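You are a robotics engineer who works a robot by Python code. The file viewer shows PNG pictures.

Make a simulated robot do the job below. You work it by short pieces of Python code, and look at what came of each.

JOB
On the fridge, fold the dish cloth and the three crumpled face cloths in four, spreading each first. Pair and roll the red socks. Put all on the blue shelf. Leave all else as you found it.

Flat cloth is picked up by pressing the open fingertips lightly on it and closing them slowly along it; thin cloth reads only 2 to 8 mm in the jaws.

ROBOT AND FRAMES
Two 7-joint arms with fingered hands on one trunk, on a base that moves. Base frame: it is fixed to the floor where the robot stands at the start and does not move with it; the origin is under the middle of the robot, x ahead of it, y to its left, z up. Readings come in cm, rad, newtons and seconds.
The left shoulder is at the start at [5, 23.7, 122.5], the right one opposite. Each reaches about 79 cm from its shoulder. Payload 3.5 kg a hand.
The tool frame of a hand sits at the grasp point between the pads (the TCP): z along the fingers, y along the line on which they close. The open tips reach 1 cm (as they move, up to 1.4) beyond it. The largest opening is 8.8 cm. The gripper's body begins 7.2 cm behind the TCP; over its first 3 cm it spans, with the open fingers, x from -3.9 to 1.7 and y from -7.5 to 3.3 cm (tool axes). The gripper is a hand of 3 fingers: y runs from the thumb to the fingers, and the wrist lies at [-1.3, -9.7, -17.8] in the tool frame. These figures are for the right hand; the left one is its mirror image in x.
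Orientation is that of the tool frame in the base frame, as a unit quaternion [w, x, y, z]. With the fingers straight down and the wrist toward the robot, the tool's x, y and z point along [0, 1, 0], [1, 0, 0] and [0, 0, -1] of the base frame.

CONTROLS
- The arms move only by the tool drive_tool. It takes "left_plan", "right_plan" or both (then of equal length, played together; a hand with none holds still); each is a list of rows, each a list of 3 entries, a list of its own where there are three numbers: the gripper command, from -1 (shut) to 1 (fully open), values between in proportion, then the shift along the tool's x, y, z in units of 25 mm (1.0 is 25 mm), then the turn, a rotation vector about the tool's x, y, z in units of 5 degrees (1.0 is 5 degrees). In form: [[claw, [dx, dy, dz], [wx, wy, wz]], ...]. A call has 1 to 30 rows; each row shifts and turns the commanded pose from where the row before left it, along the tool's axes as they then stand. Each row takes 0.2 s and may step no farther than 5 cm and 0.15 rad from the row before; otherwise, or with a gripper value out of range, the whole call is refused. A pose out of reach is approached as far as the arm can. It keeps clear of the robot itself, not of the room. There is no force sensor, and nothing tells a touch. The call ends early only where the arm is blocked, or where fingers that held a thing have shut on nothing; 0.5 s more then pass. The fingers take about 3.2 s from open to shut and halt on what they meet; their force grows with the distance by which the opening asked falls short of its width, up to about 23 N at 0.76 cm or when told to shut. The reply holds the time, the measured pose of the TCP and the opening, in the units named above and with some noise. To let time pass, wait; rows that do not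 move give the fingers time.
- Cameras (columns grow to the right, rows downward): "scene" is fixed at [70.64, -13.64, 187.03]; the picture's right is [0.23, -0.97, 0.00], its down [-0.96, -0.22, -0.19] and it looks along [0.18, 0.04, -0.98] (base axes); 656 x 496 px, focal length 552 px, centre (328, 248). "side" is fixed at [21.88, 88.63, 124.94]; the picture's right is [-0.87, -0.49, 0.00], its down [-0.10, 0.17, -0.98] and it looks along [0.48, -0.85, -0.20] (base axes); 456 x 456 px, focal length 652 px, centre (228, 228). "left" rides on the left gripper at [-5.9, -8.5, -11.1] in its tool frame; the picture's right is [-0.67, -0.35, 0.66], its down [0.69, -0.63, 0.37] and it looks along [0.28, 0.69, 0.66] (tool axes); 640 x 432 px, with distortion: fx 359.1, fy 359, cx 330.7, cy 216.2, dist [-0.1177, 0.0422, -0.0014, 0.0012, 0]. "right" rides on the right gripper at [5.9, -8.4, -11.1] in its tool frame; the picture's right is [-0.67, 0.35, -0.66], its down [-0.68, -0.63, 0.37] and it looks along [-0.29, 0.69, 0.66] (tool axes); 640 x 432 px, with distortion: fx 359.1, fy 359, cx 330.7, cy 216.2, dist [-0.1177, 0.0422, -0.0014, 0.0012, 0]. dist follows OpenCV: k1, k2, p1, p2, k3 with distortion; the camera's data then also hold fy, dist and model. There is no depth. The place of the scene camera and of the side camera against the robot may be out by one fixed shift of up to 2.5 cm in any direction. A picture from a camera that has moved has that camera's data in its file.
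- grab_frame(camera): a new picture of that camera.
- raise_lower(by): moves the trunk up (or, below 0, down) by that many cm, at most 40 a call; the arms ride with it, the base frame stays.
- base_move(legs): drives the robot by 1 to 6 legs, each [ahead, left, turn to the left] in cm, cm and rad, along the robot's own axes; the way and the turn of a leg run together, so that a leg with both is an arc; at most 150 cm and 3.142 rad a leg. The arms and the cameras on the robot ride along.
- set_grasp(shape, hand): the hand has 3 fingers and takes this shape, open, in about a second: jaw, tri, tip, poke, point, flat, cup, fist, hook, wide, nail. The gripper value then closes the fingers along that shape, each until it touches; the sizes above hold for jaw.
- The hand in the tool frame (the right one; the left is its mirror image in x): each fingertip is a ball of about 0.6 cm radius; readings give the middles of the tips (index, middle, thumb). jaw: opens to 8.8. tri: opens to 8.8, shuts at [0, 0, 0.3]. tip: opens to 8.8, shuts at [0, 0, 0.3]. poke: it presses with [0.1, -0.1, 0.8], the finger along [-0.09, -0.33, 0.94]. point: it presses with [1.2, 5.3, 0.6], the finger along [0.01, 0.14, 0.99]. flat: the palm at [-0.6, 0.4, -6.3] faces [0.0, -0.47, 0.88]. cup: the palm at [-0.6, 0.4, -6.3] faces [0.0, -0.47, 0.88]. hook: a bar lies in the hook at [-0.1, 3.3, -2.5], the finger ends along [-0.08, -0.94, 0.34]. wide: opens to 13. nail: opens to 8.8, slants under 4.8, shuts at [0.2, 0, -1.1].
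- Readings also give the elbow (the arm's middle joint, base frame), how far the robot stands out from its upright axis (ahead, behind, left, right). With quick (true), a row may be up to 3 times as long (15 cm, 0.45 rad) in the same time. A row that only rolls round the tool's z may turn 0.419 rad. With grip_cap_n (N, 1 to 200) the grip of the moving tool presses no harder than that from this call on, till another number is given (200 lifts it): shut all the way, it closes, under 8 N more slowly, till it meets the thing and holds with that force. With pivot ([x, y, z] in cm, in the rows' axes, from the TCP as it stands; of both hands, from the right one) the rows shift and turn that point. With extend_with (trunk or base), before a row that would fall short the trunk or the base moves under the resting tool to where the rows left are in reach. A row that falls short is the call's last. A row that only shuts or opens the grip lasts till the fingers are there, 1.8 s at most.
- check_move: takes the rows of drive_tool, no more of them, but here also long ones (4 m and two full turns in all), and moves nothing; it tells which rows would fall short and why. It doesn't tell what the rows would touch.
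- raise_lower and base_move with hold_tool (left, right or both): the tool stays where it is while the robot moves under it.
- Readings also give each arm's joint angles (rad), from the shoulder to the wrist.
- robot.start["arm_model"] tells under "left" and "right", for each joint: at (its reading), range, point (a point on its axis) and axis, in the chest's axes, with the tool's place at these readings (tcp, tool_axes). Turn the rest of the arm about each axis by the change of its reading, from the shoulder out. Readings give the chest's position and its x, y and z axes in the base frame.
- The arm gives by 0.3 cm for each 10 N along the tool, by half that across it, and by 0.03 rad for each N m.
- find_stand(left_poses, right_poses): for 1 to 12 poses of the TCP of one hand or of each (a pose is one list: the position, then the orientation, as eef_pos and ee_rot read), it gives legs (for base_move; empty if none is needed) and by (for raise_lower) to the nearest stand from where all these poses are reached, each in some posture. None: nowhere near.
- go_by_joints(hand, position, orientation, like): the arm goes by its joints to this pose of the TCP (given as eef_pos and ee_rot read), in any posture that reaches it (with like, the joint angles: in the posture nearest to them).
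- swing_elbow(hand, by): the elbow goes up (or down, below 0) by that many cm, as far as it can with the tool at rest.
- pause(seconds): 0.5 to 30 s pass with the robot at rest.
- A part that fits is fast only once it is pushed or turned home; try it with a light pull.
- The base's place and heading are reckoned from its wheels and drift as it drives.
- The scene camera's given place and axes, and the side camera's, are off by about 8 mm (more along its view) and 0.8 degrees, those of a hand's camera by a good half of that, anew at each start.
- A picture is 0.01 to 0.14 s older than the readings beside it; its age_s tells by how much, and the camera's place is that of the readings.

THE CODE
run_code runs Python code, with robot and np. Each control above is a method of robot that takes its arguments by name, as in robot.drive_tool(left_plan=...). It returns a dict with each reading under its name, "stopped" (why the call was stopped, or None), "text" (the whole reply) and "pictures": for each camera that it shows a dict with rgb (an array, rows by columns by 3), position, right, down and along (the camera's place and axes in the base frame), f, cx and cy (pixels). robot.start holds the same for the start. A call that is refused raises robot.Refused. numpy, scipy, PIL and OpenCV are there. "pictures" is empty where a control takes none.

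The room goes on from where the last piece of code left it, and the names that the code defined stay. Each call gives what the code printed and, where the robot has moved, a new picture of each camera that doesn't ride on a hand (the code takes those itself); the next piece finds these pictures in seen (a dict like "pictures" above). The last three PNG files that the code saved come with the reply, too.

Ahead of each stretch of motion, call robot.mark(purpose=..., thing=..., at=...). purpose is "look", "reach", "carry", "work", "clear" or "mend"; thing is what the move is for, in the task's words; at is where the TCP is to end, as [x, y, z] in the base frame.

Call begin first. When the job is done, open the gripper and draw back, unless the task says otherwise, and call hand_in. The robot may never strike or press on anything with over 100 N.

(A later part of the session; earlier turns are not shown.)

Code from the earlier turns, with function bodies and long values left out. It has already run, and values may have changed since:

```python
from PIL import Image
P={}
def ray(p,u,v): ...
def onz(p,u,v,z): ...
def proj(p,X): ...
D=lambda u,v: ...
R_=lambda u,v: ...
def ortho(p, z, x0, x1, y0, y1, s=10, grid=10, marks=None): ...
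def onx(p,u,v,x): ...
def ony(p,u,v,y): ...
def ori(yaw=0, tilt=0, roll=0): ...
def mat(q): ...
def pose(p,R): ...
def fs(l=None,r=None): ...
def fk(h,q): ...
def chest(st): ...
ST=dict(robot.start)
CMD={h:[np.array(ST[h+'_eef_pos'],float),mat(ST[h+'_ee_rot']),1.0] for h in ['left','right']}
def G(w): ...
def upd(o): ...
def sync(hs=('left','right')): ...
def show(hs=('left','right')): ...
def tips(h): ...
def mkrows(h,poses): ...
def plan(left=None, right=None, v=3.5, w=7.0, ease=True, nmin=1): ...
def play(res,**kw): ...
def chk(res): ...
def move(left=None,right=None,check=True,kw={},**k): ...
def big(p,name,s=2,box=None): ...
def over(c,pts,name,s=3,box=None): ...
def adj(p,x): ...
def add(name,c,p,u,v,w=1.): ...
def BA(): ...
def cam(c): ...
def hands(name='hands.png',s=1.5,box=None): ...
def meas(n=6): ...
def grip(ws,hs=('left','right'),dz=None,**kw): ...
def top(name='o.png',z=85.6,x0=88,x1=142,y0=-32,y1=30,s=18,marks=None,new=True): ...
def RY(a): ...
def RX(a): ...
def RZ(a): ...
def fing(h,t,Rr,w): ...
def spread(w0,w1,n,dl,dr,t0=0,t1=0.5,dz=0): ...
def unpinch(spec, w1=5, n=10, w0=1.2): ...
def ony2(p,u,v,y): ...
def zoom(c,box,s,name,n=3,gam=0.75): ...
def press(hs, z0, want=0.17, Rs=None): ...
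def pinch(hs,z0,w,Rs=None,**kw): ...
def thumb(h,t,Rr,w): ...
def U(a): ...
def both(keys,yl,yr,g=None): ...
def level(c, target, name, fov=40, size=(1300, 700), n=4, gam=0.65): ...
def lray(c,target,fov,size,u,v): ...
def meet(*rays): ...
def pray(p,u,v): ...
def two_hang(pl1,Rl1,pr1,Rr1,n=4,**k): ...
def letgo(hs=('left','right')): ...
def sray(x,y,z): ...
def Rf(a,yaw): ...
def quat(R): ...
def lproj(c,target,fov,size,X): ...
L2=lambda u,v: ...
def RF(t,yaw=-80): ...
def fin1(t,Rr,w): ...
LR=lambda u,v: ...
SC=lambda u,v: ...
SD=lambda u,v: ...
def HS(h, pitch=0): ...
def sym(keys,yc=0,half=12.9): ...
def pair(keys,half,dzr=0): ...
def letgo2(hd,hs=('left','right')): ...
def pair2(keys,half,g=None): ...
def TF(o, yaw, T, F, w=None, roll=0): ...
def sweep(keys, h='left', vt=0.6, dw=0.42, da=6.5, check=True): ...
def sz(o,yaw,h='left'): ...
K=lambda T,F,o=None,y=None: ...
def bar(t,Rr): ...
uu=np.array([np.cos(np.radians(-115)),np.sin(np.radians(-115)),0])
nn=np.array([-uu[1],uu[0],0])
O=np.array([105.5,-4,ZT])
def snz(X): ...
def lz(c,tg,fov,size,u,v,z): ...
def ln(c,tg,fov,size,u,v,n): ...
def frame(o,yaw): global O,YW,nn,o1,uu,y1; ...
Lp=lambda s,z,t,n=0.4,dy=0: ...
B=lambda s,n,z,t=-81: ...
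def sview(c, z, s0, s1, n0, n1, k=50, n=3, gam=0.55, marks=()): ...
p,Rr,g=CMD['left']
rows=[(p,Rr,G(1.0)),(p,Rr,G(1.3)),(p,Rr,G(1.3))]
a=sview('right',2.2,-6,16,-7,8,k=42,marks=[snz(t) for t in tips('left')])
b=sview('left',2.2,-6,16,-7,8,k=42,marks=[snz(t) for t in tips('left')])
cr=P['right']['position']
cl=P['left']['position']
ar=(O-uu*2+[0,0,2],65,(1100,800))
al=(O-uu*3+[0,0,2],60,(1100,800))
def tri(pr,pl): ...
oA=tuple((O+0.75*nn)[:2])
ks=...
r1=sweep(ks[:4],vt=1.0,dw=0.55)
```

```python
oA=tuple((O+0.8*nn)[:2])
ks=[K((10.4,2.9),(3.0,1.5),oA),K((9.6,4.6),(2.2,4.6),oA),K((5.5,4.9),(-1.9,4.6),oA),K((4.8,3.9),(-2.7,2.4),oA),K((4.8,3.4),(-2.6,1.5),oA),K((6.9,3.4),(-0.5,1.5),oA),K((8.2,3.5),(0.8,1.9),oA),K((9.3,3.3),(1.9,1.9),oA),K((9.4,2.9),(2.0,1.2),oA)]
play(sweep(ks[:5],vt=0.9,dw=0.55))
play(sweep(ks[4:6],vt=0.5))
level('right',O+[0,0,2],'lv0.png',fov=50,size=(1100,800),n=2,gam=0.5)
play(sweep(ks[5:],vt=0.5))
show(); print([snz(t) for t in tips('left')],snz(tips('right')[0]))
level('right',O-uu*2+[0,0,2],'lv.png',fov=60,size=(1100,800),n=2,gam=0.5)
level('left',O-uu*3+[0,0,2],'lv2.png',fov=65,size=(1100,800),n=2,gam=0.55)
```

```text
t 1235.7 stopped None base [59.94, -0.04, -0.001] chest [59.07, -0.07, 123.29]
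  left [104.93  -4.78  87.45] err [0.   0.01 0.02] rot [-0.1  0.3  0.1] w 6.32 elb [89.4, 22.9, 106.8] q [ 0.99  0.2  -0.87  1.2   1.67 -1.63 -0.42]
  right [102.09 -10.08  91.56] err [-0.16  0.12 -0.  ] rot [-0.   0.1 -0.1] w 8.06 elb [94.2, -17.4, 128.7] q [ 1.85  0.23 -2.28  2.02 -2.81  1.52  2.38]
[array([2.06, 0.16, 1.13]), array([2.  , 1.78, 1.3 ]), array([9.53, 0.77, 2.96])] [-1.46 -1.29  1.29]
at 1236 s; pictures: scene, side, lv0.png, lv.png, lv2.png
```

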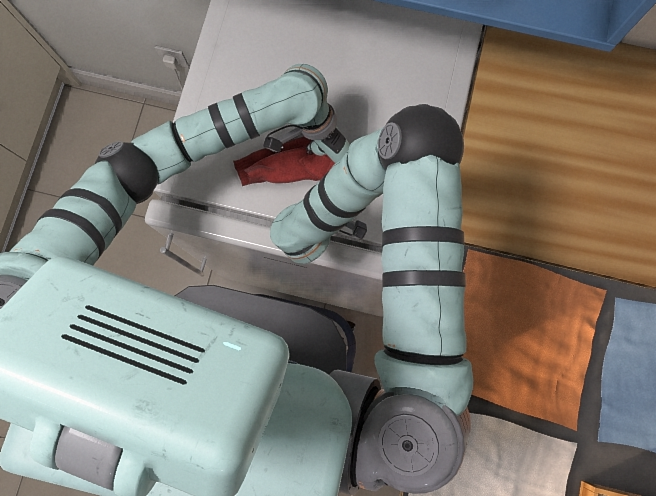

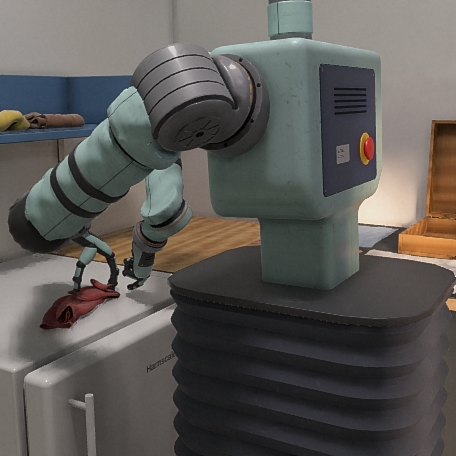

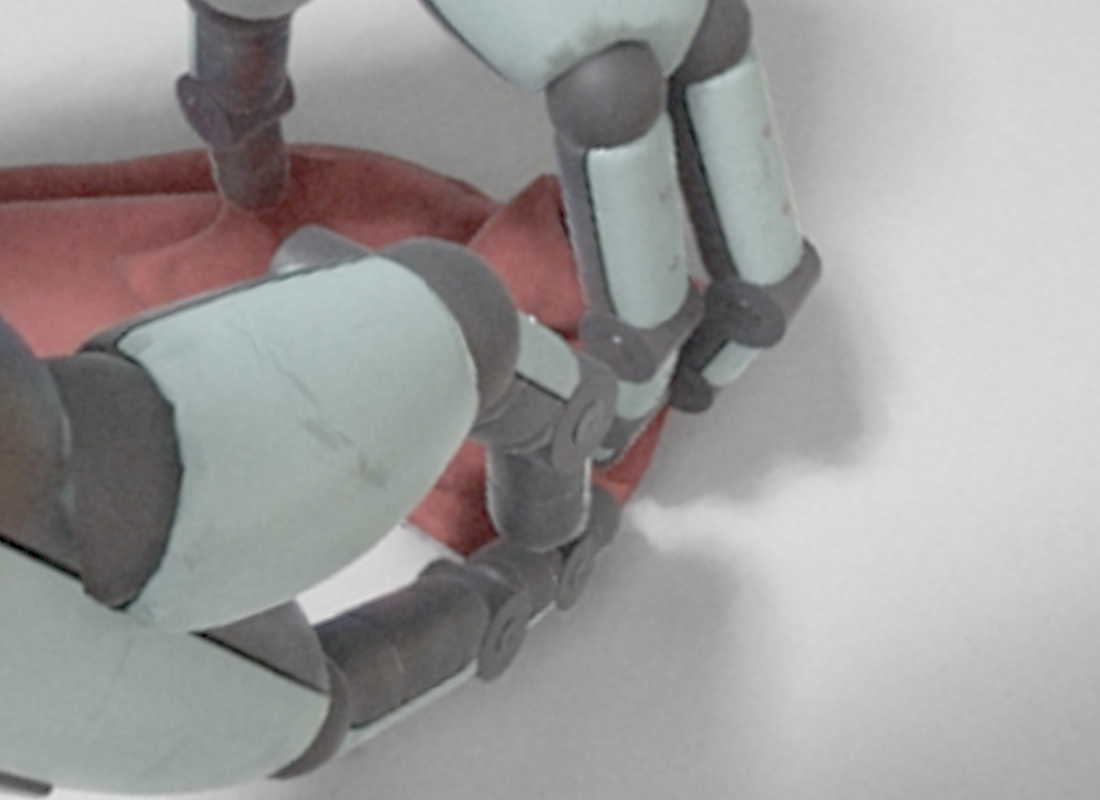

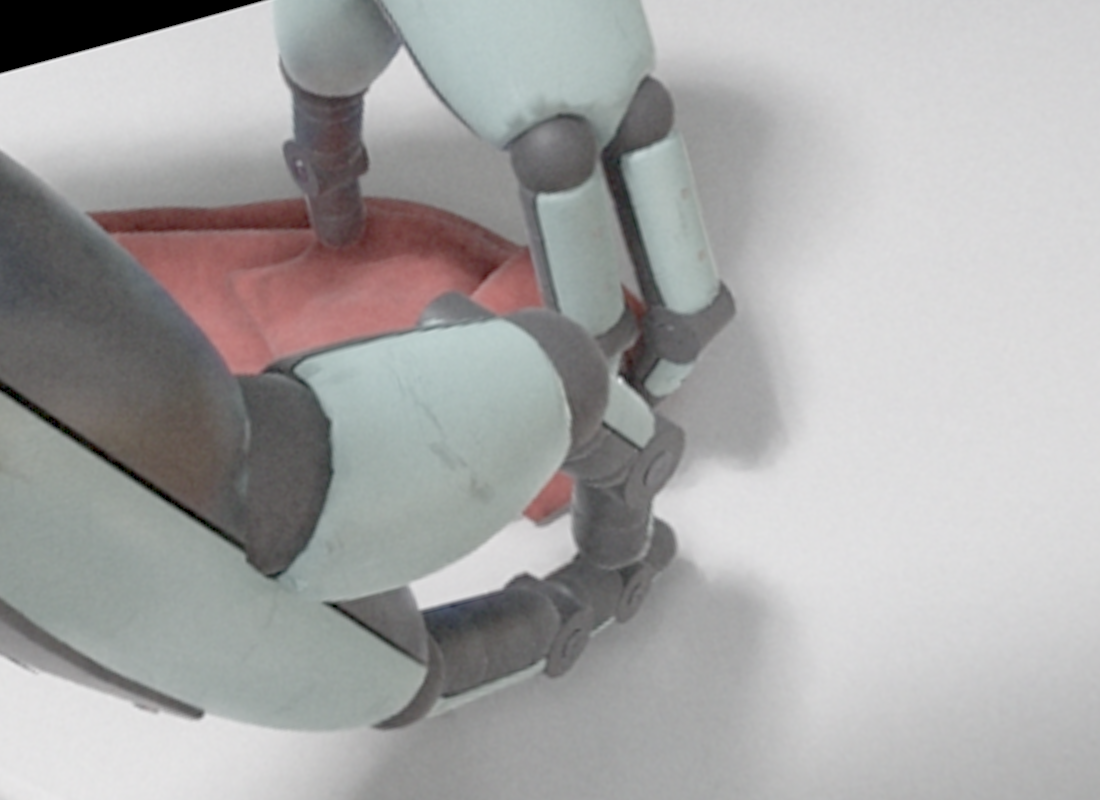

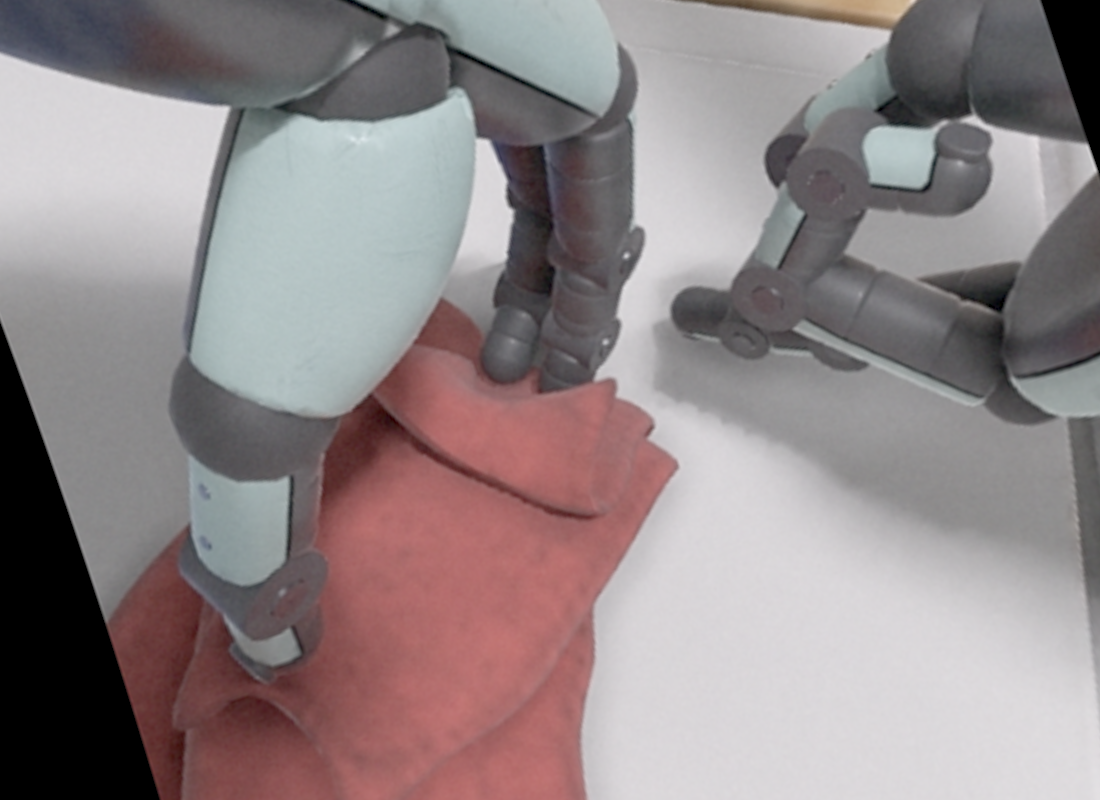

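```python
a=sview('right',1.8,-3,19,-7,8,k=42,marks=[snz(t) for t in tips('left')]); b=sview('left',1.8,-3,19,-7,8,k=42,marks=[snz(t) for t in tips('left')])
Image.fromarray(np.vstack([np.array(a),np.array(b)])).save('oh.png')
level('left',O-uu*4.5+[0,0,1.8],'lv2.png',fov=36,size=(1200,900),n=5,gam=0.55)
zoom('side',(30,255,150,335),10,'s.png',n=6,gam=0.6)
```

```text
at 1236 s; pictures: oh.png, lv2.png, s.png
```

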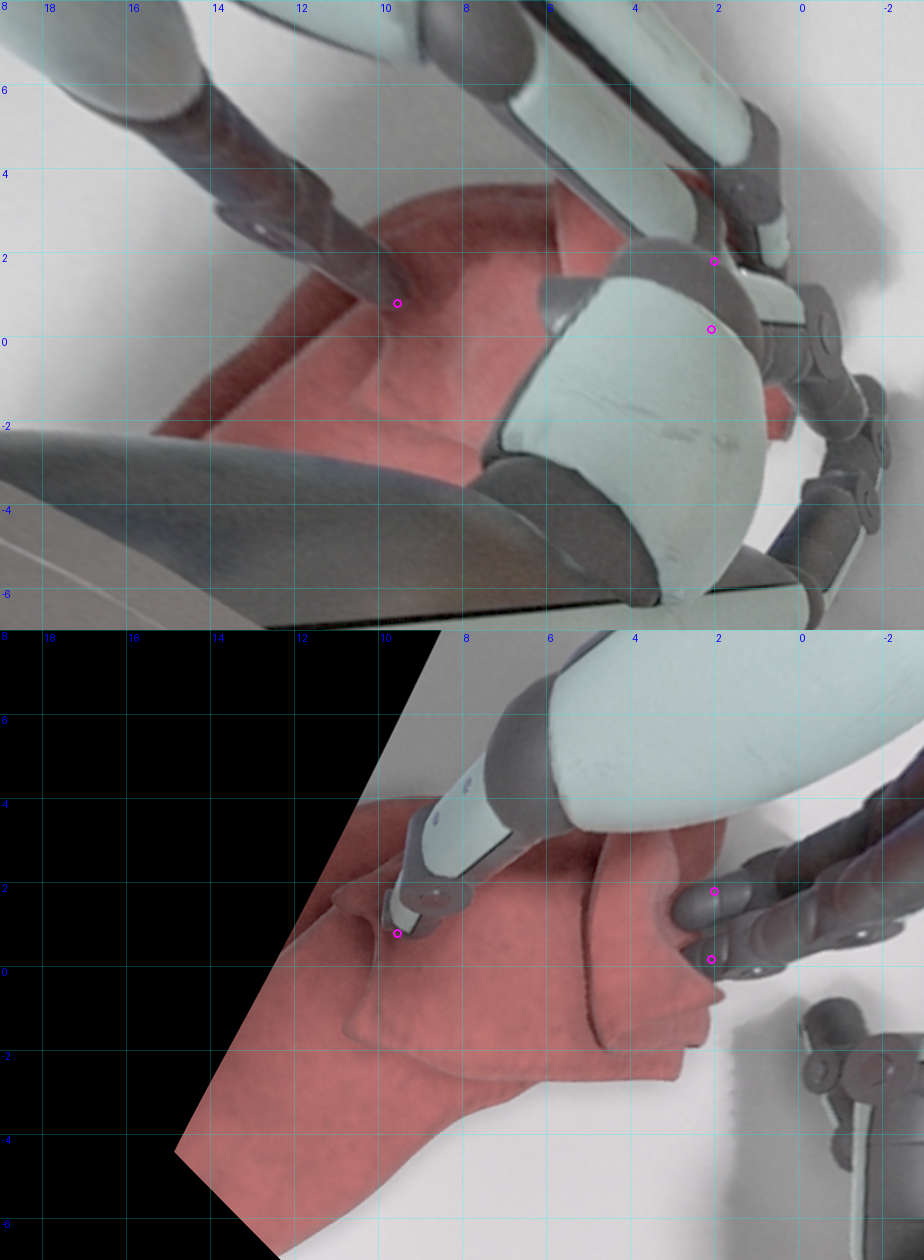

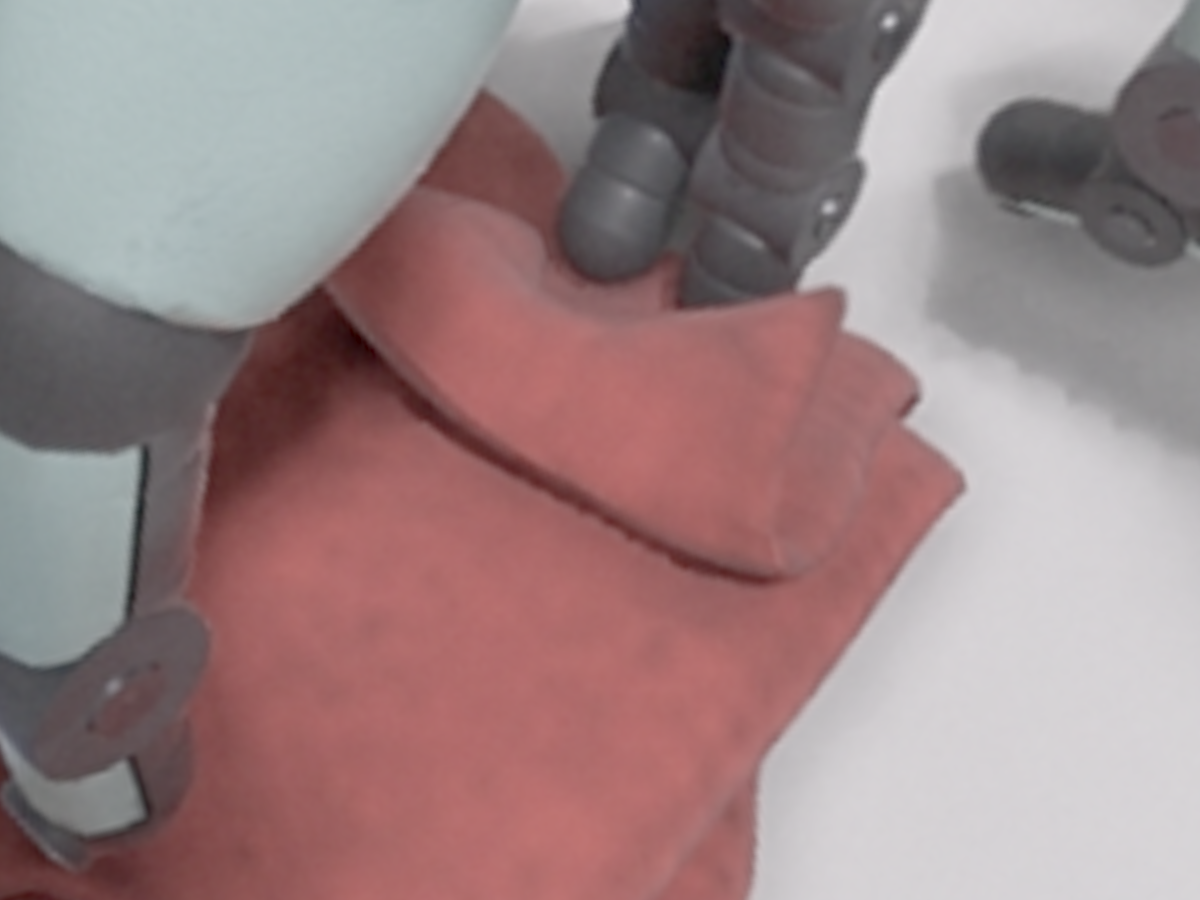

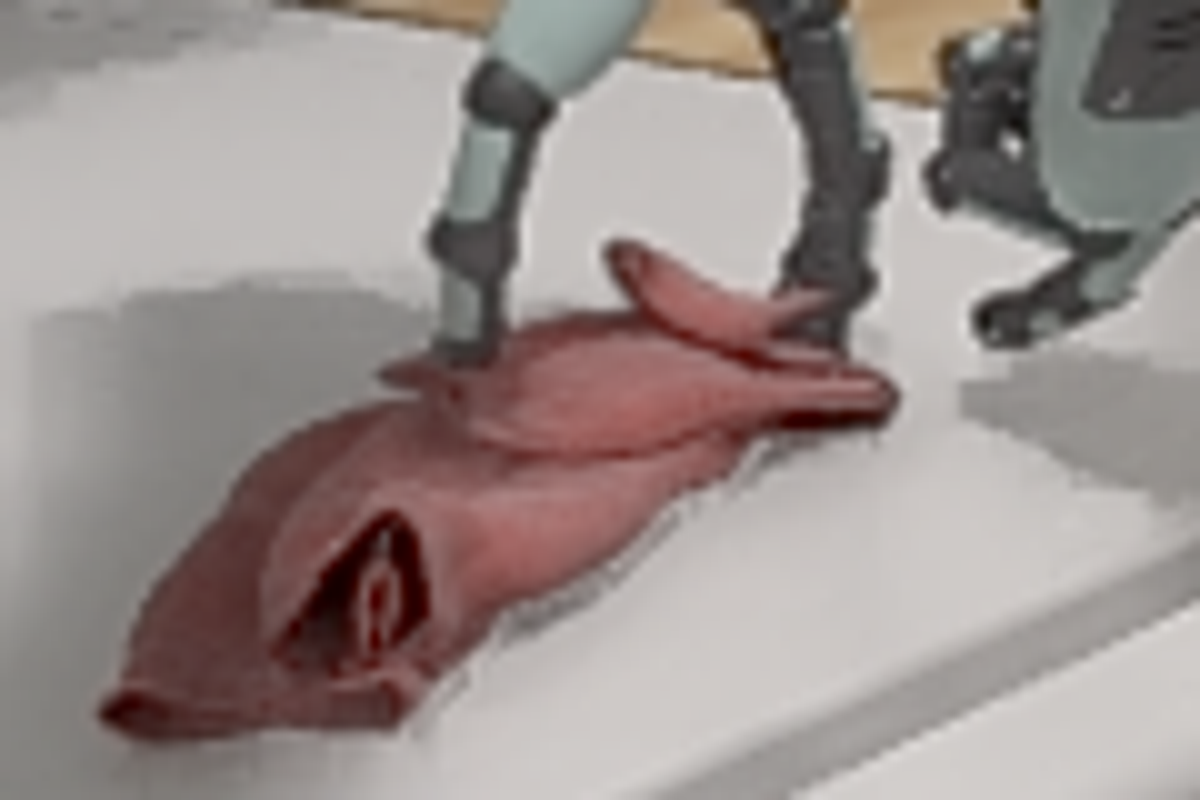

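```python
oA=tuple((O+0.8*nn)[:2]); oB=tuple((O+0.4*nn)[:2])
ks=[K((9.4,2.9),(2.0,1.2),oA),K((9.0,1.9),(2.0,1.6),oA),K((8.9,1.05),(2.1,1.95),oB),K((8.9,1.05),(4.0,2.0),oB),K((8.9,1.05),(5.2,2.35),oB),K((8.9,1.05),(6.4,2.2),oB)]
play(sweep(ks[:4],vt=0.5))
level('left',O-uu*5+[0,0,2],'lv0.png',fov=55,size=(1100,800),n=2,gam=0.55)
zoom('side',(30,255,150,335),10,'s0.png',n=3,gam=0.6)
print([snz(t) for t in tips('left')])
```

```text
[array([ 3.94, -0.15,  2.01]), array([3.97, 1.34, 2.13]), array([8.67, 0.41, 1.2 ])]
at 1238 s; pictures: scene, side, lv0.png, s0.png
```

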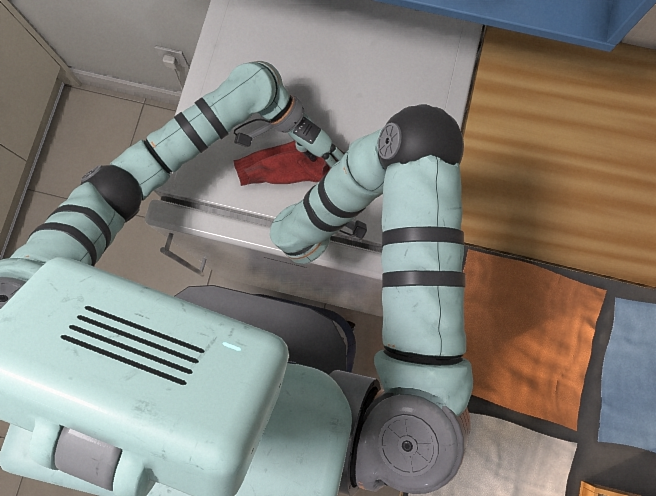

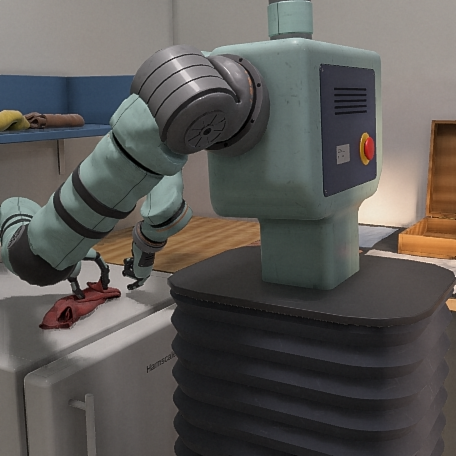

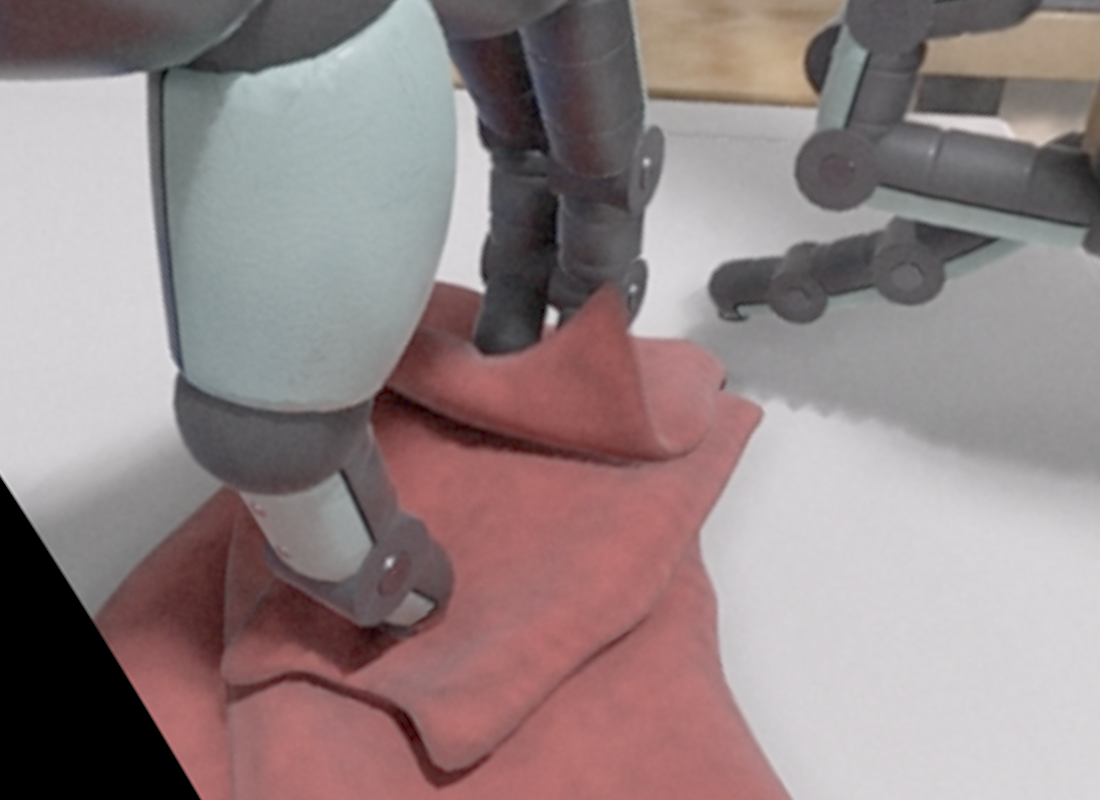

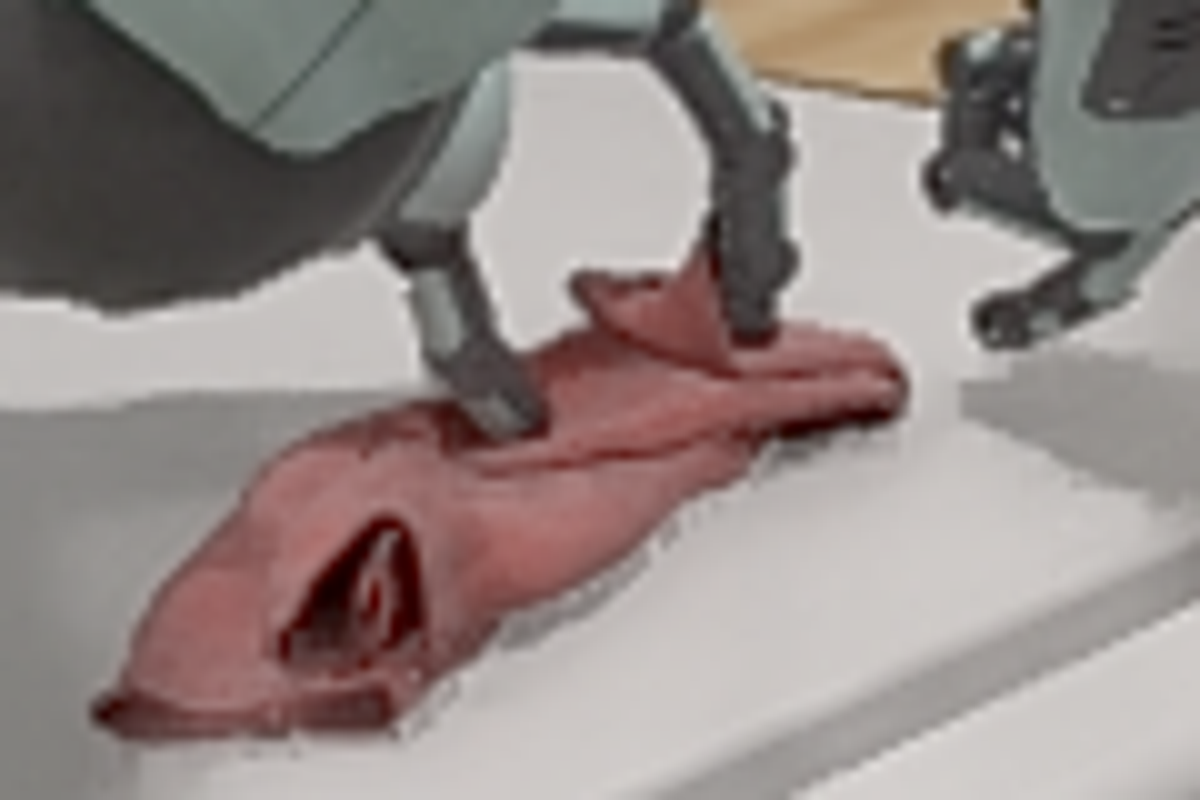

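```python
ks=[K((8.9,1.05),(4.0,2.0),oB),K((8.9,1.05),(5.1,2.2),oB),K((9.0,1.1),(6.2,2.1),oB),K((9.3,1.15),(6.7,1.55),oB)]
play(sweep(ks,vt=0.45))
level('left',O-uu*6+[0,0,2],'lv0.png',fov=55,size=(1100,800),n=2,gam=0.55)
level('right',O-uu*5+[0,0,2],'lv.png',fov=55,size=(1100,800),n=2,gam=0.5)
zoom('side',(30,255,150,335),10,'s0.png',n=3,gam=0.6)
print([snz(t) for t in tips('left')])
```

```text
[array([ 7.05, -0.1 ,  1.62]), array([6.79, 1.19, 1.61]), array([8.99, 0.27, 1.34])]
at 1241 s; pictures: scene, side, lv0.png, lv.png, s0.png
```

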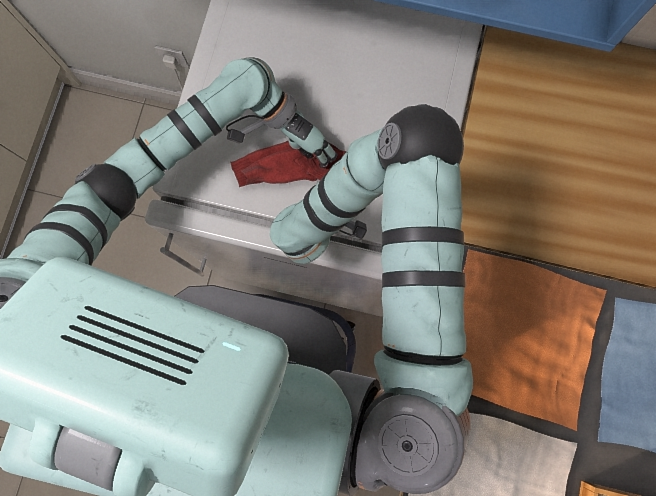

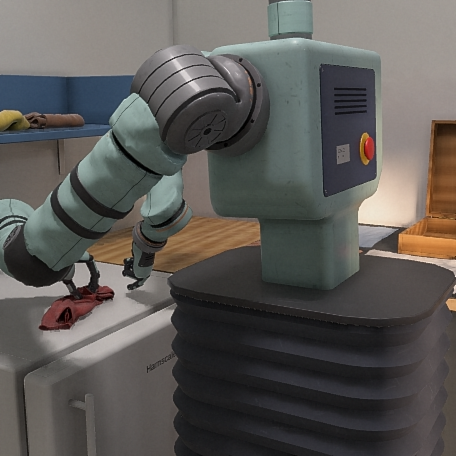

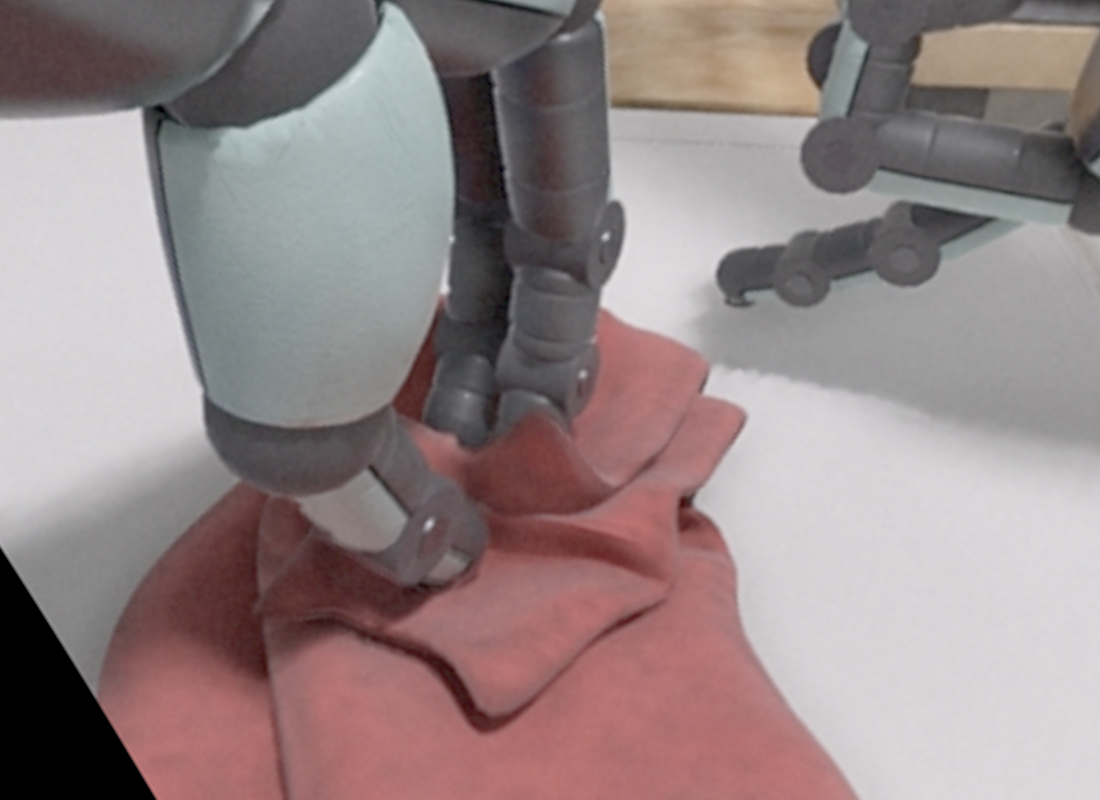

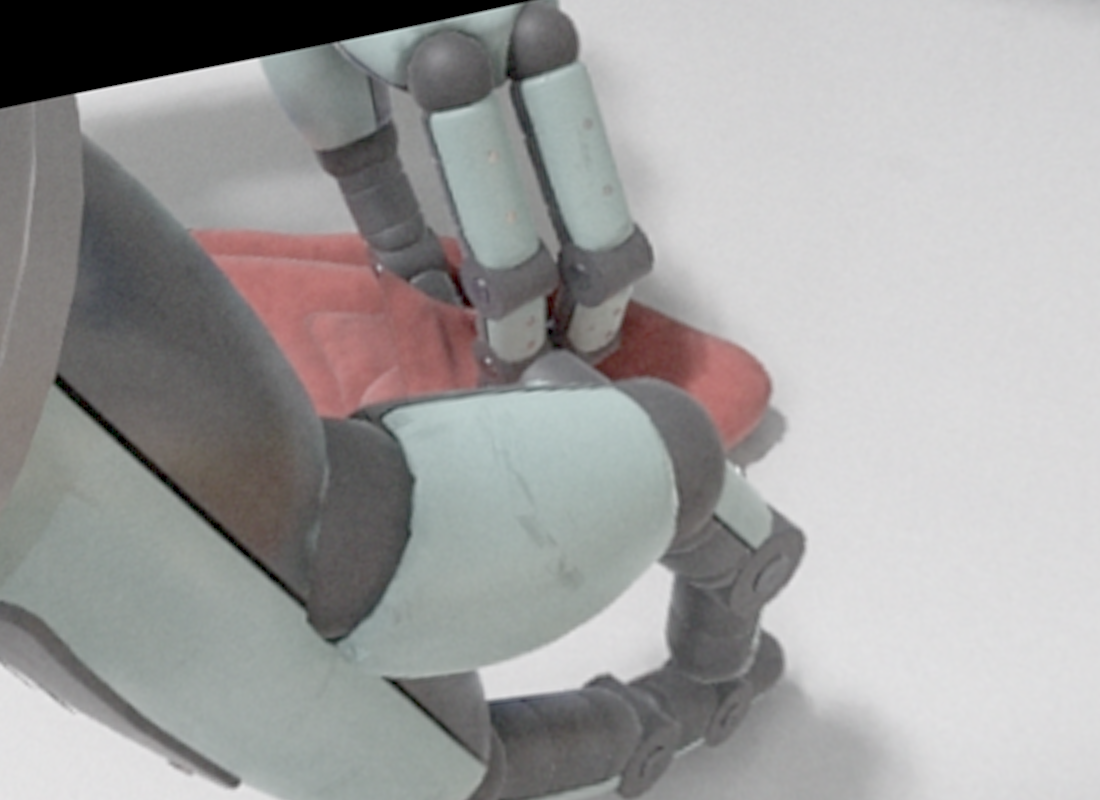

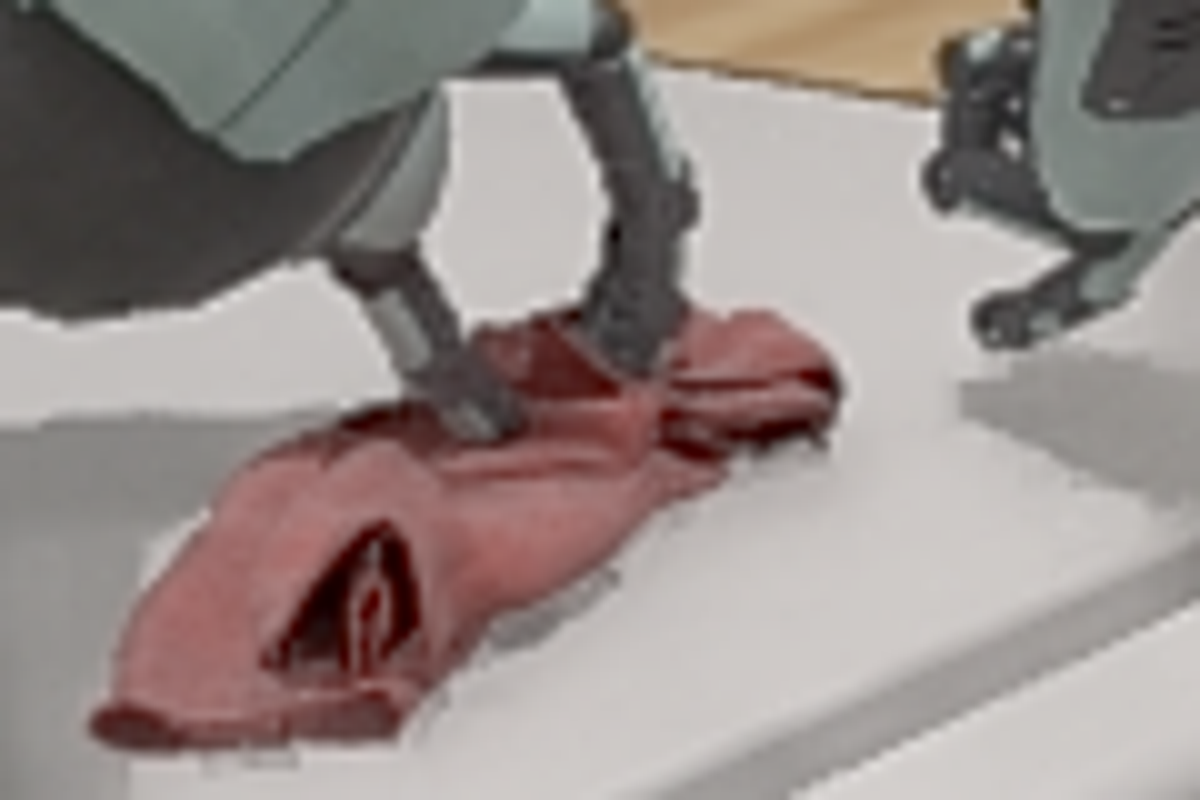

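```python
ks=[K((9.3,1.15),(6.7,1.55),oB),K((9.3,1.2),(6.6,3.2),oB),K((9.3,1.2),(4.6,4.0),oB),K((9.3,1.2),(1.9,3.2),oB),K((9.3,1.2),(1.5,0.9),oB)]
play(sweep(ks,vt=0.8,dw=0.5))
level('left',O-uu*6+[0,0,2],'lv0.png',fov=55,size=(1100,800),n=2,gam=0.55)
sview('left',1.8,-1,15,-6,7,k=56,marks=[snz(t) for t in tips('left')]).save('oh.png')
zoom('side',(30,255,150,335),10,'s0.png',n=3,gam=0.6)
print([snz(t) for t in tips('left')]); show(['left'])
```

```text
[array([ 1.7 , -0.04,  0.85]), array([1.64, 1.36, 0.88]), array([9.18, 0.42, 1.08])]
t 1244.7 stopped None base [59.94, -0.04, -0.001] chest [59.07, -0.07, 123.29]
  left [104.49  -4.92  86.48] err [0.02 0.   0.05] rot [-0.   0.1  0. ] w 6.48 elb [88.0, 24.3, 104.9] q [ 0.9   0.22 -0.79  1.2   1.73 -1.54 -0.59]
at 1245 s; pictures: scene, side, lv0.png, oh.png, s0.png
```

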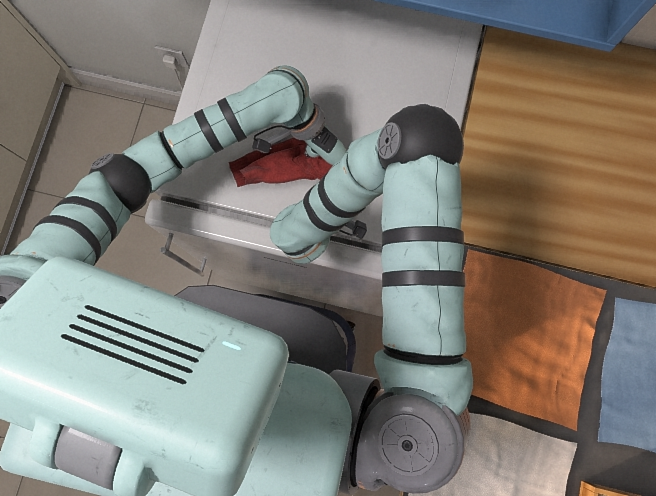

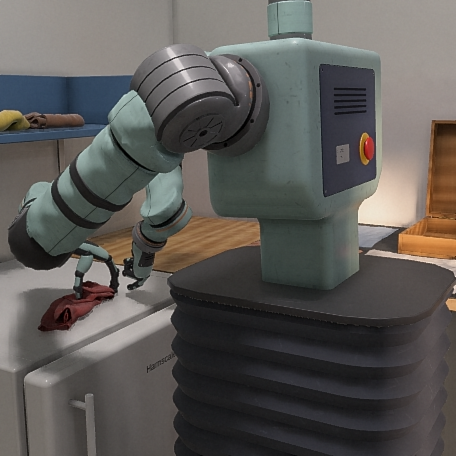

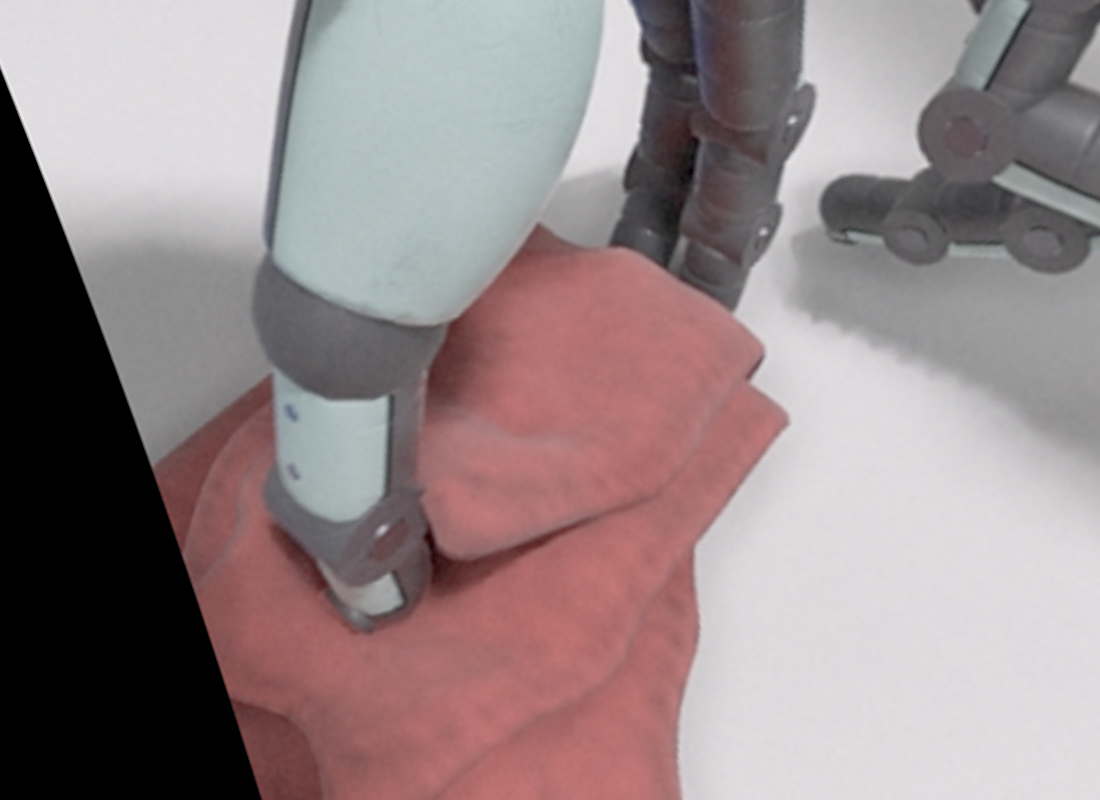

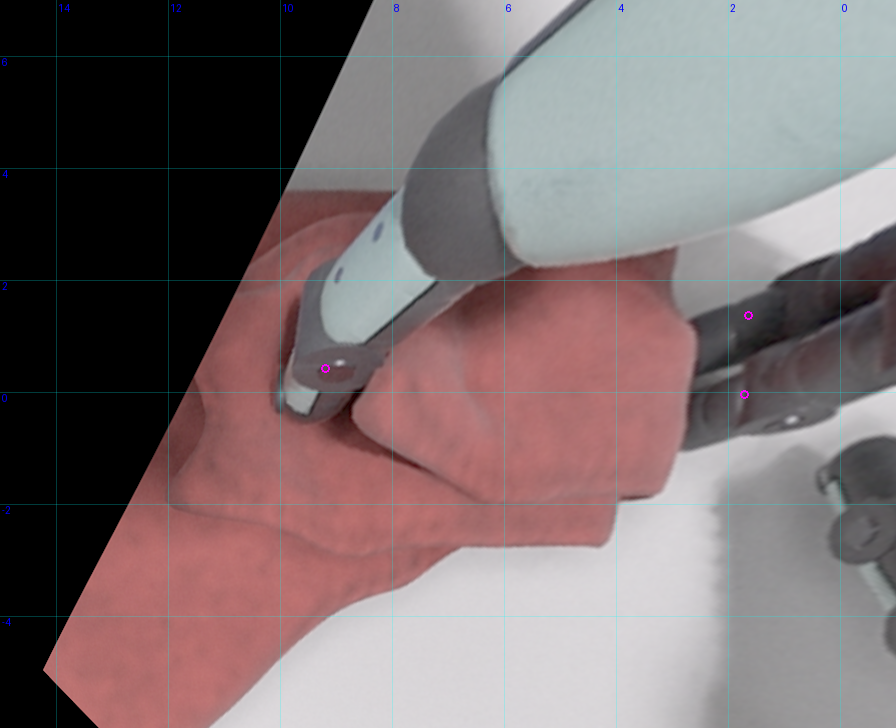

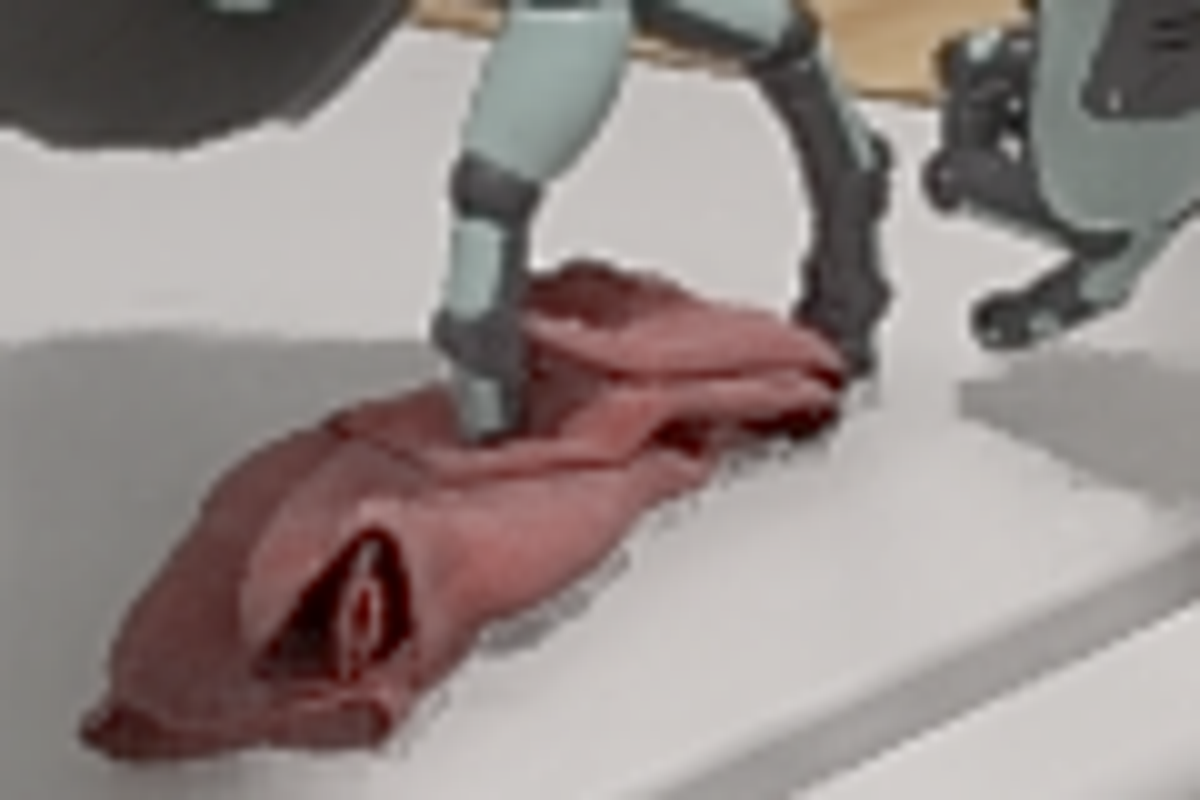

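```python
oB=tuple((O+0.3*nn)[:2])
ks=[K((9.3,1.2),(1.5,0.9),oB),K((9.7,2.7),(1.7,0.9),oB),K((10.5,2.8),(1.9,0.9),oB),K((10.6,1.8),(2.0,0.9),oB),K((9.5,1.75),(2.0,0.9),oB),K((7.6,1.8),(2.0,0.95),oB)]
play(sweep(ks,vt=0.5,dw=0.42))
level('left',O-uu*6+[0,0,2],'lv0.png',fov=55,size=(1100,800),n=2,gam=0.55)
level('right',O-uu*5+[0,0,2],'lv.png',fov=55,size=(1100,800),n=2,gam=0.5)
zoom('side',(30,255,150,335),10,'s0.png',n=3,gam=0.6)
print([snz(t) for t in tips('left')]); show(['left'])
```

```text
[array([ 1.98, -0.19,  1.  ]), array([2.11, 1.3 , 1.06]), array([7.51, 0.35, 1.7 ])]
t 1248.1 stopped None base [59.94, -0.04, -0.001] chest [59.08, -0.05, 123.29]
  left [104.23  -5.53  86.82] err [ 0.03 -0.03  0.06] rot [-0.3  0.2 -0.1] w 4.34 elb [88.7, 23.3, 105.8] q [ 0.95  0.2  -0.85  1.21  1.68 -1.57 -0.48]
at 1249 s; pictures: scene, side, lv0.png, lv.png, s0.png
```

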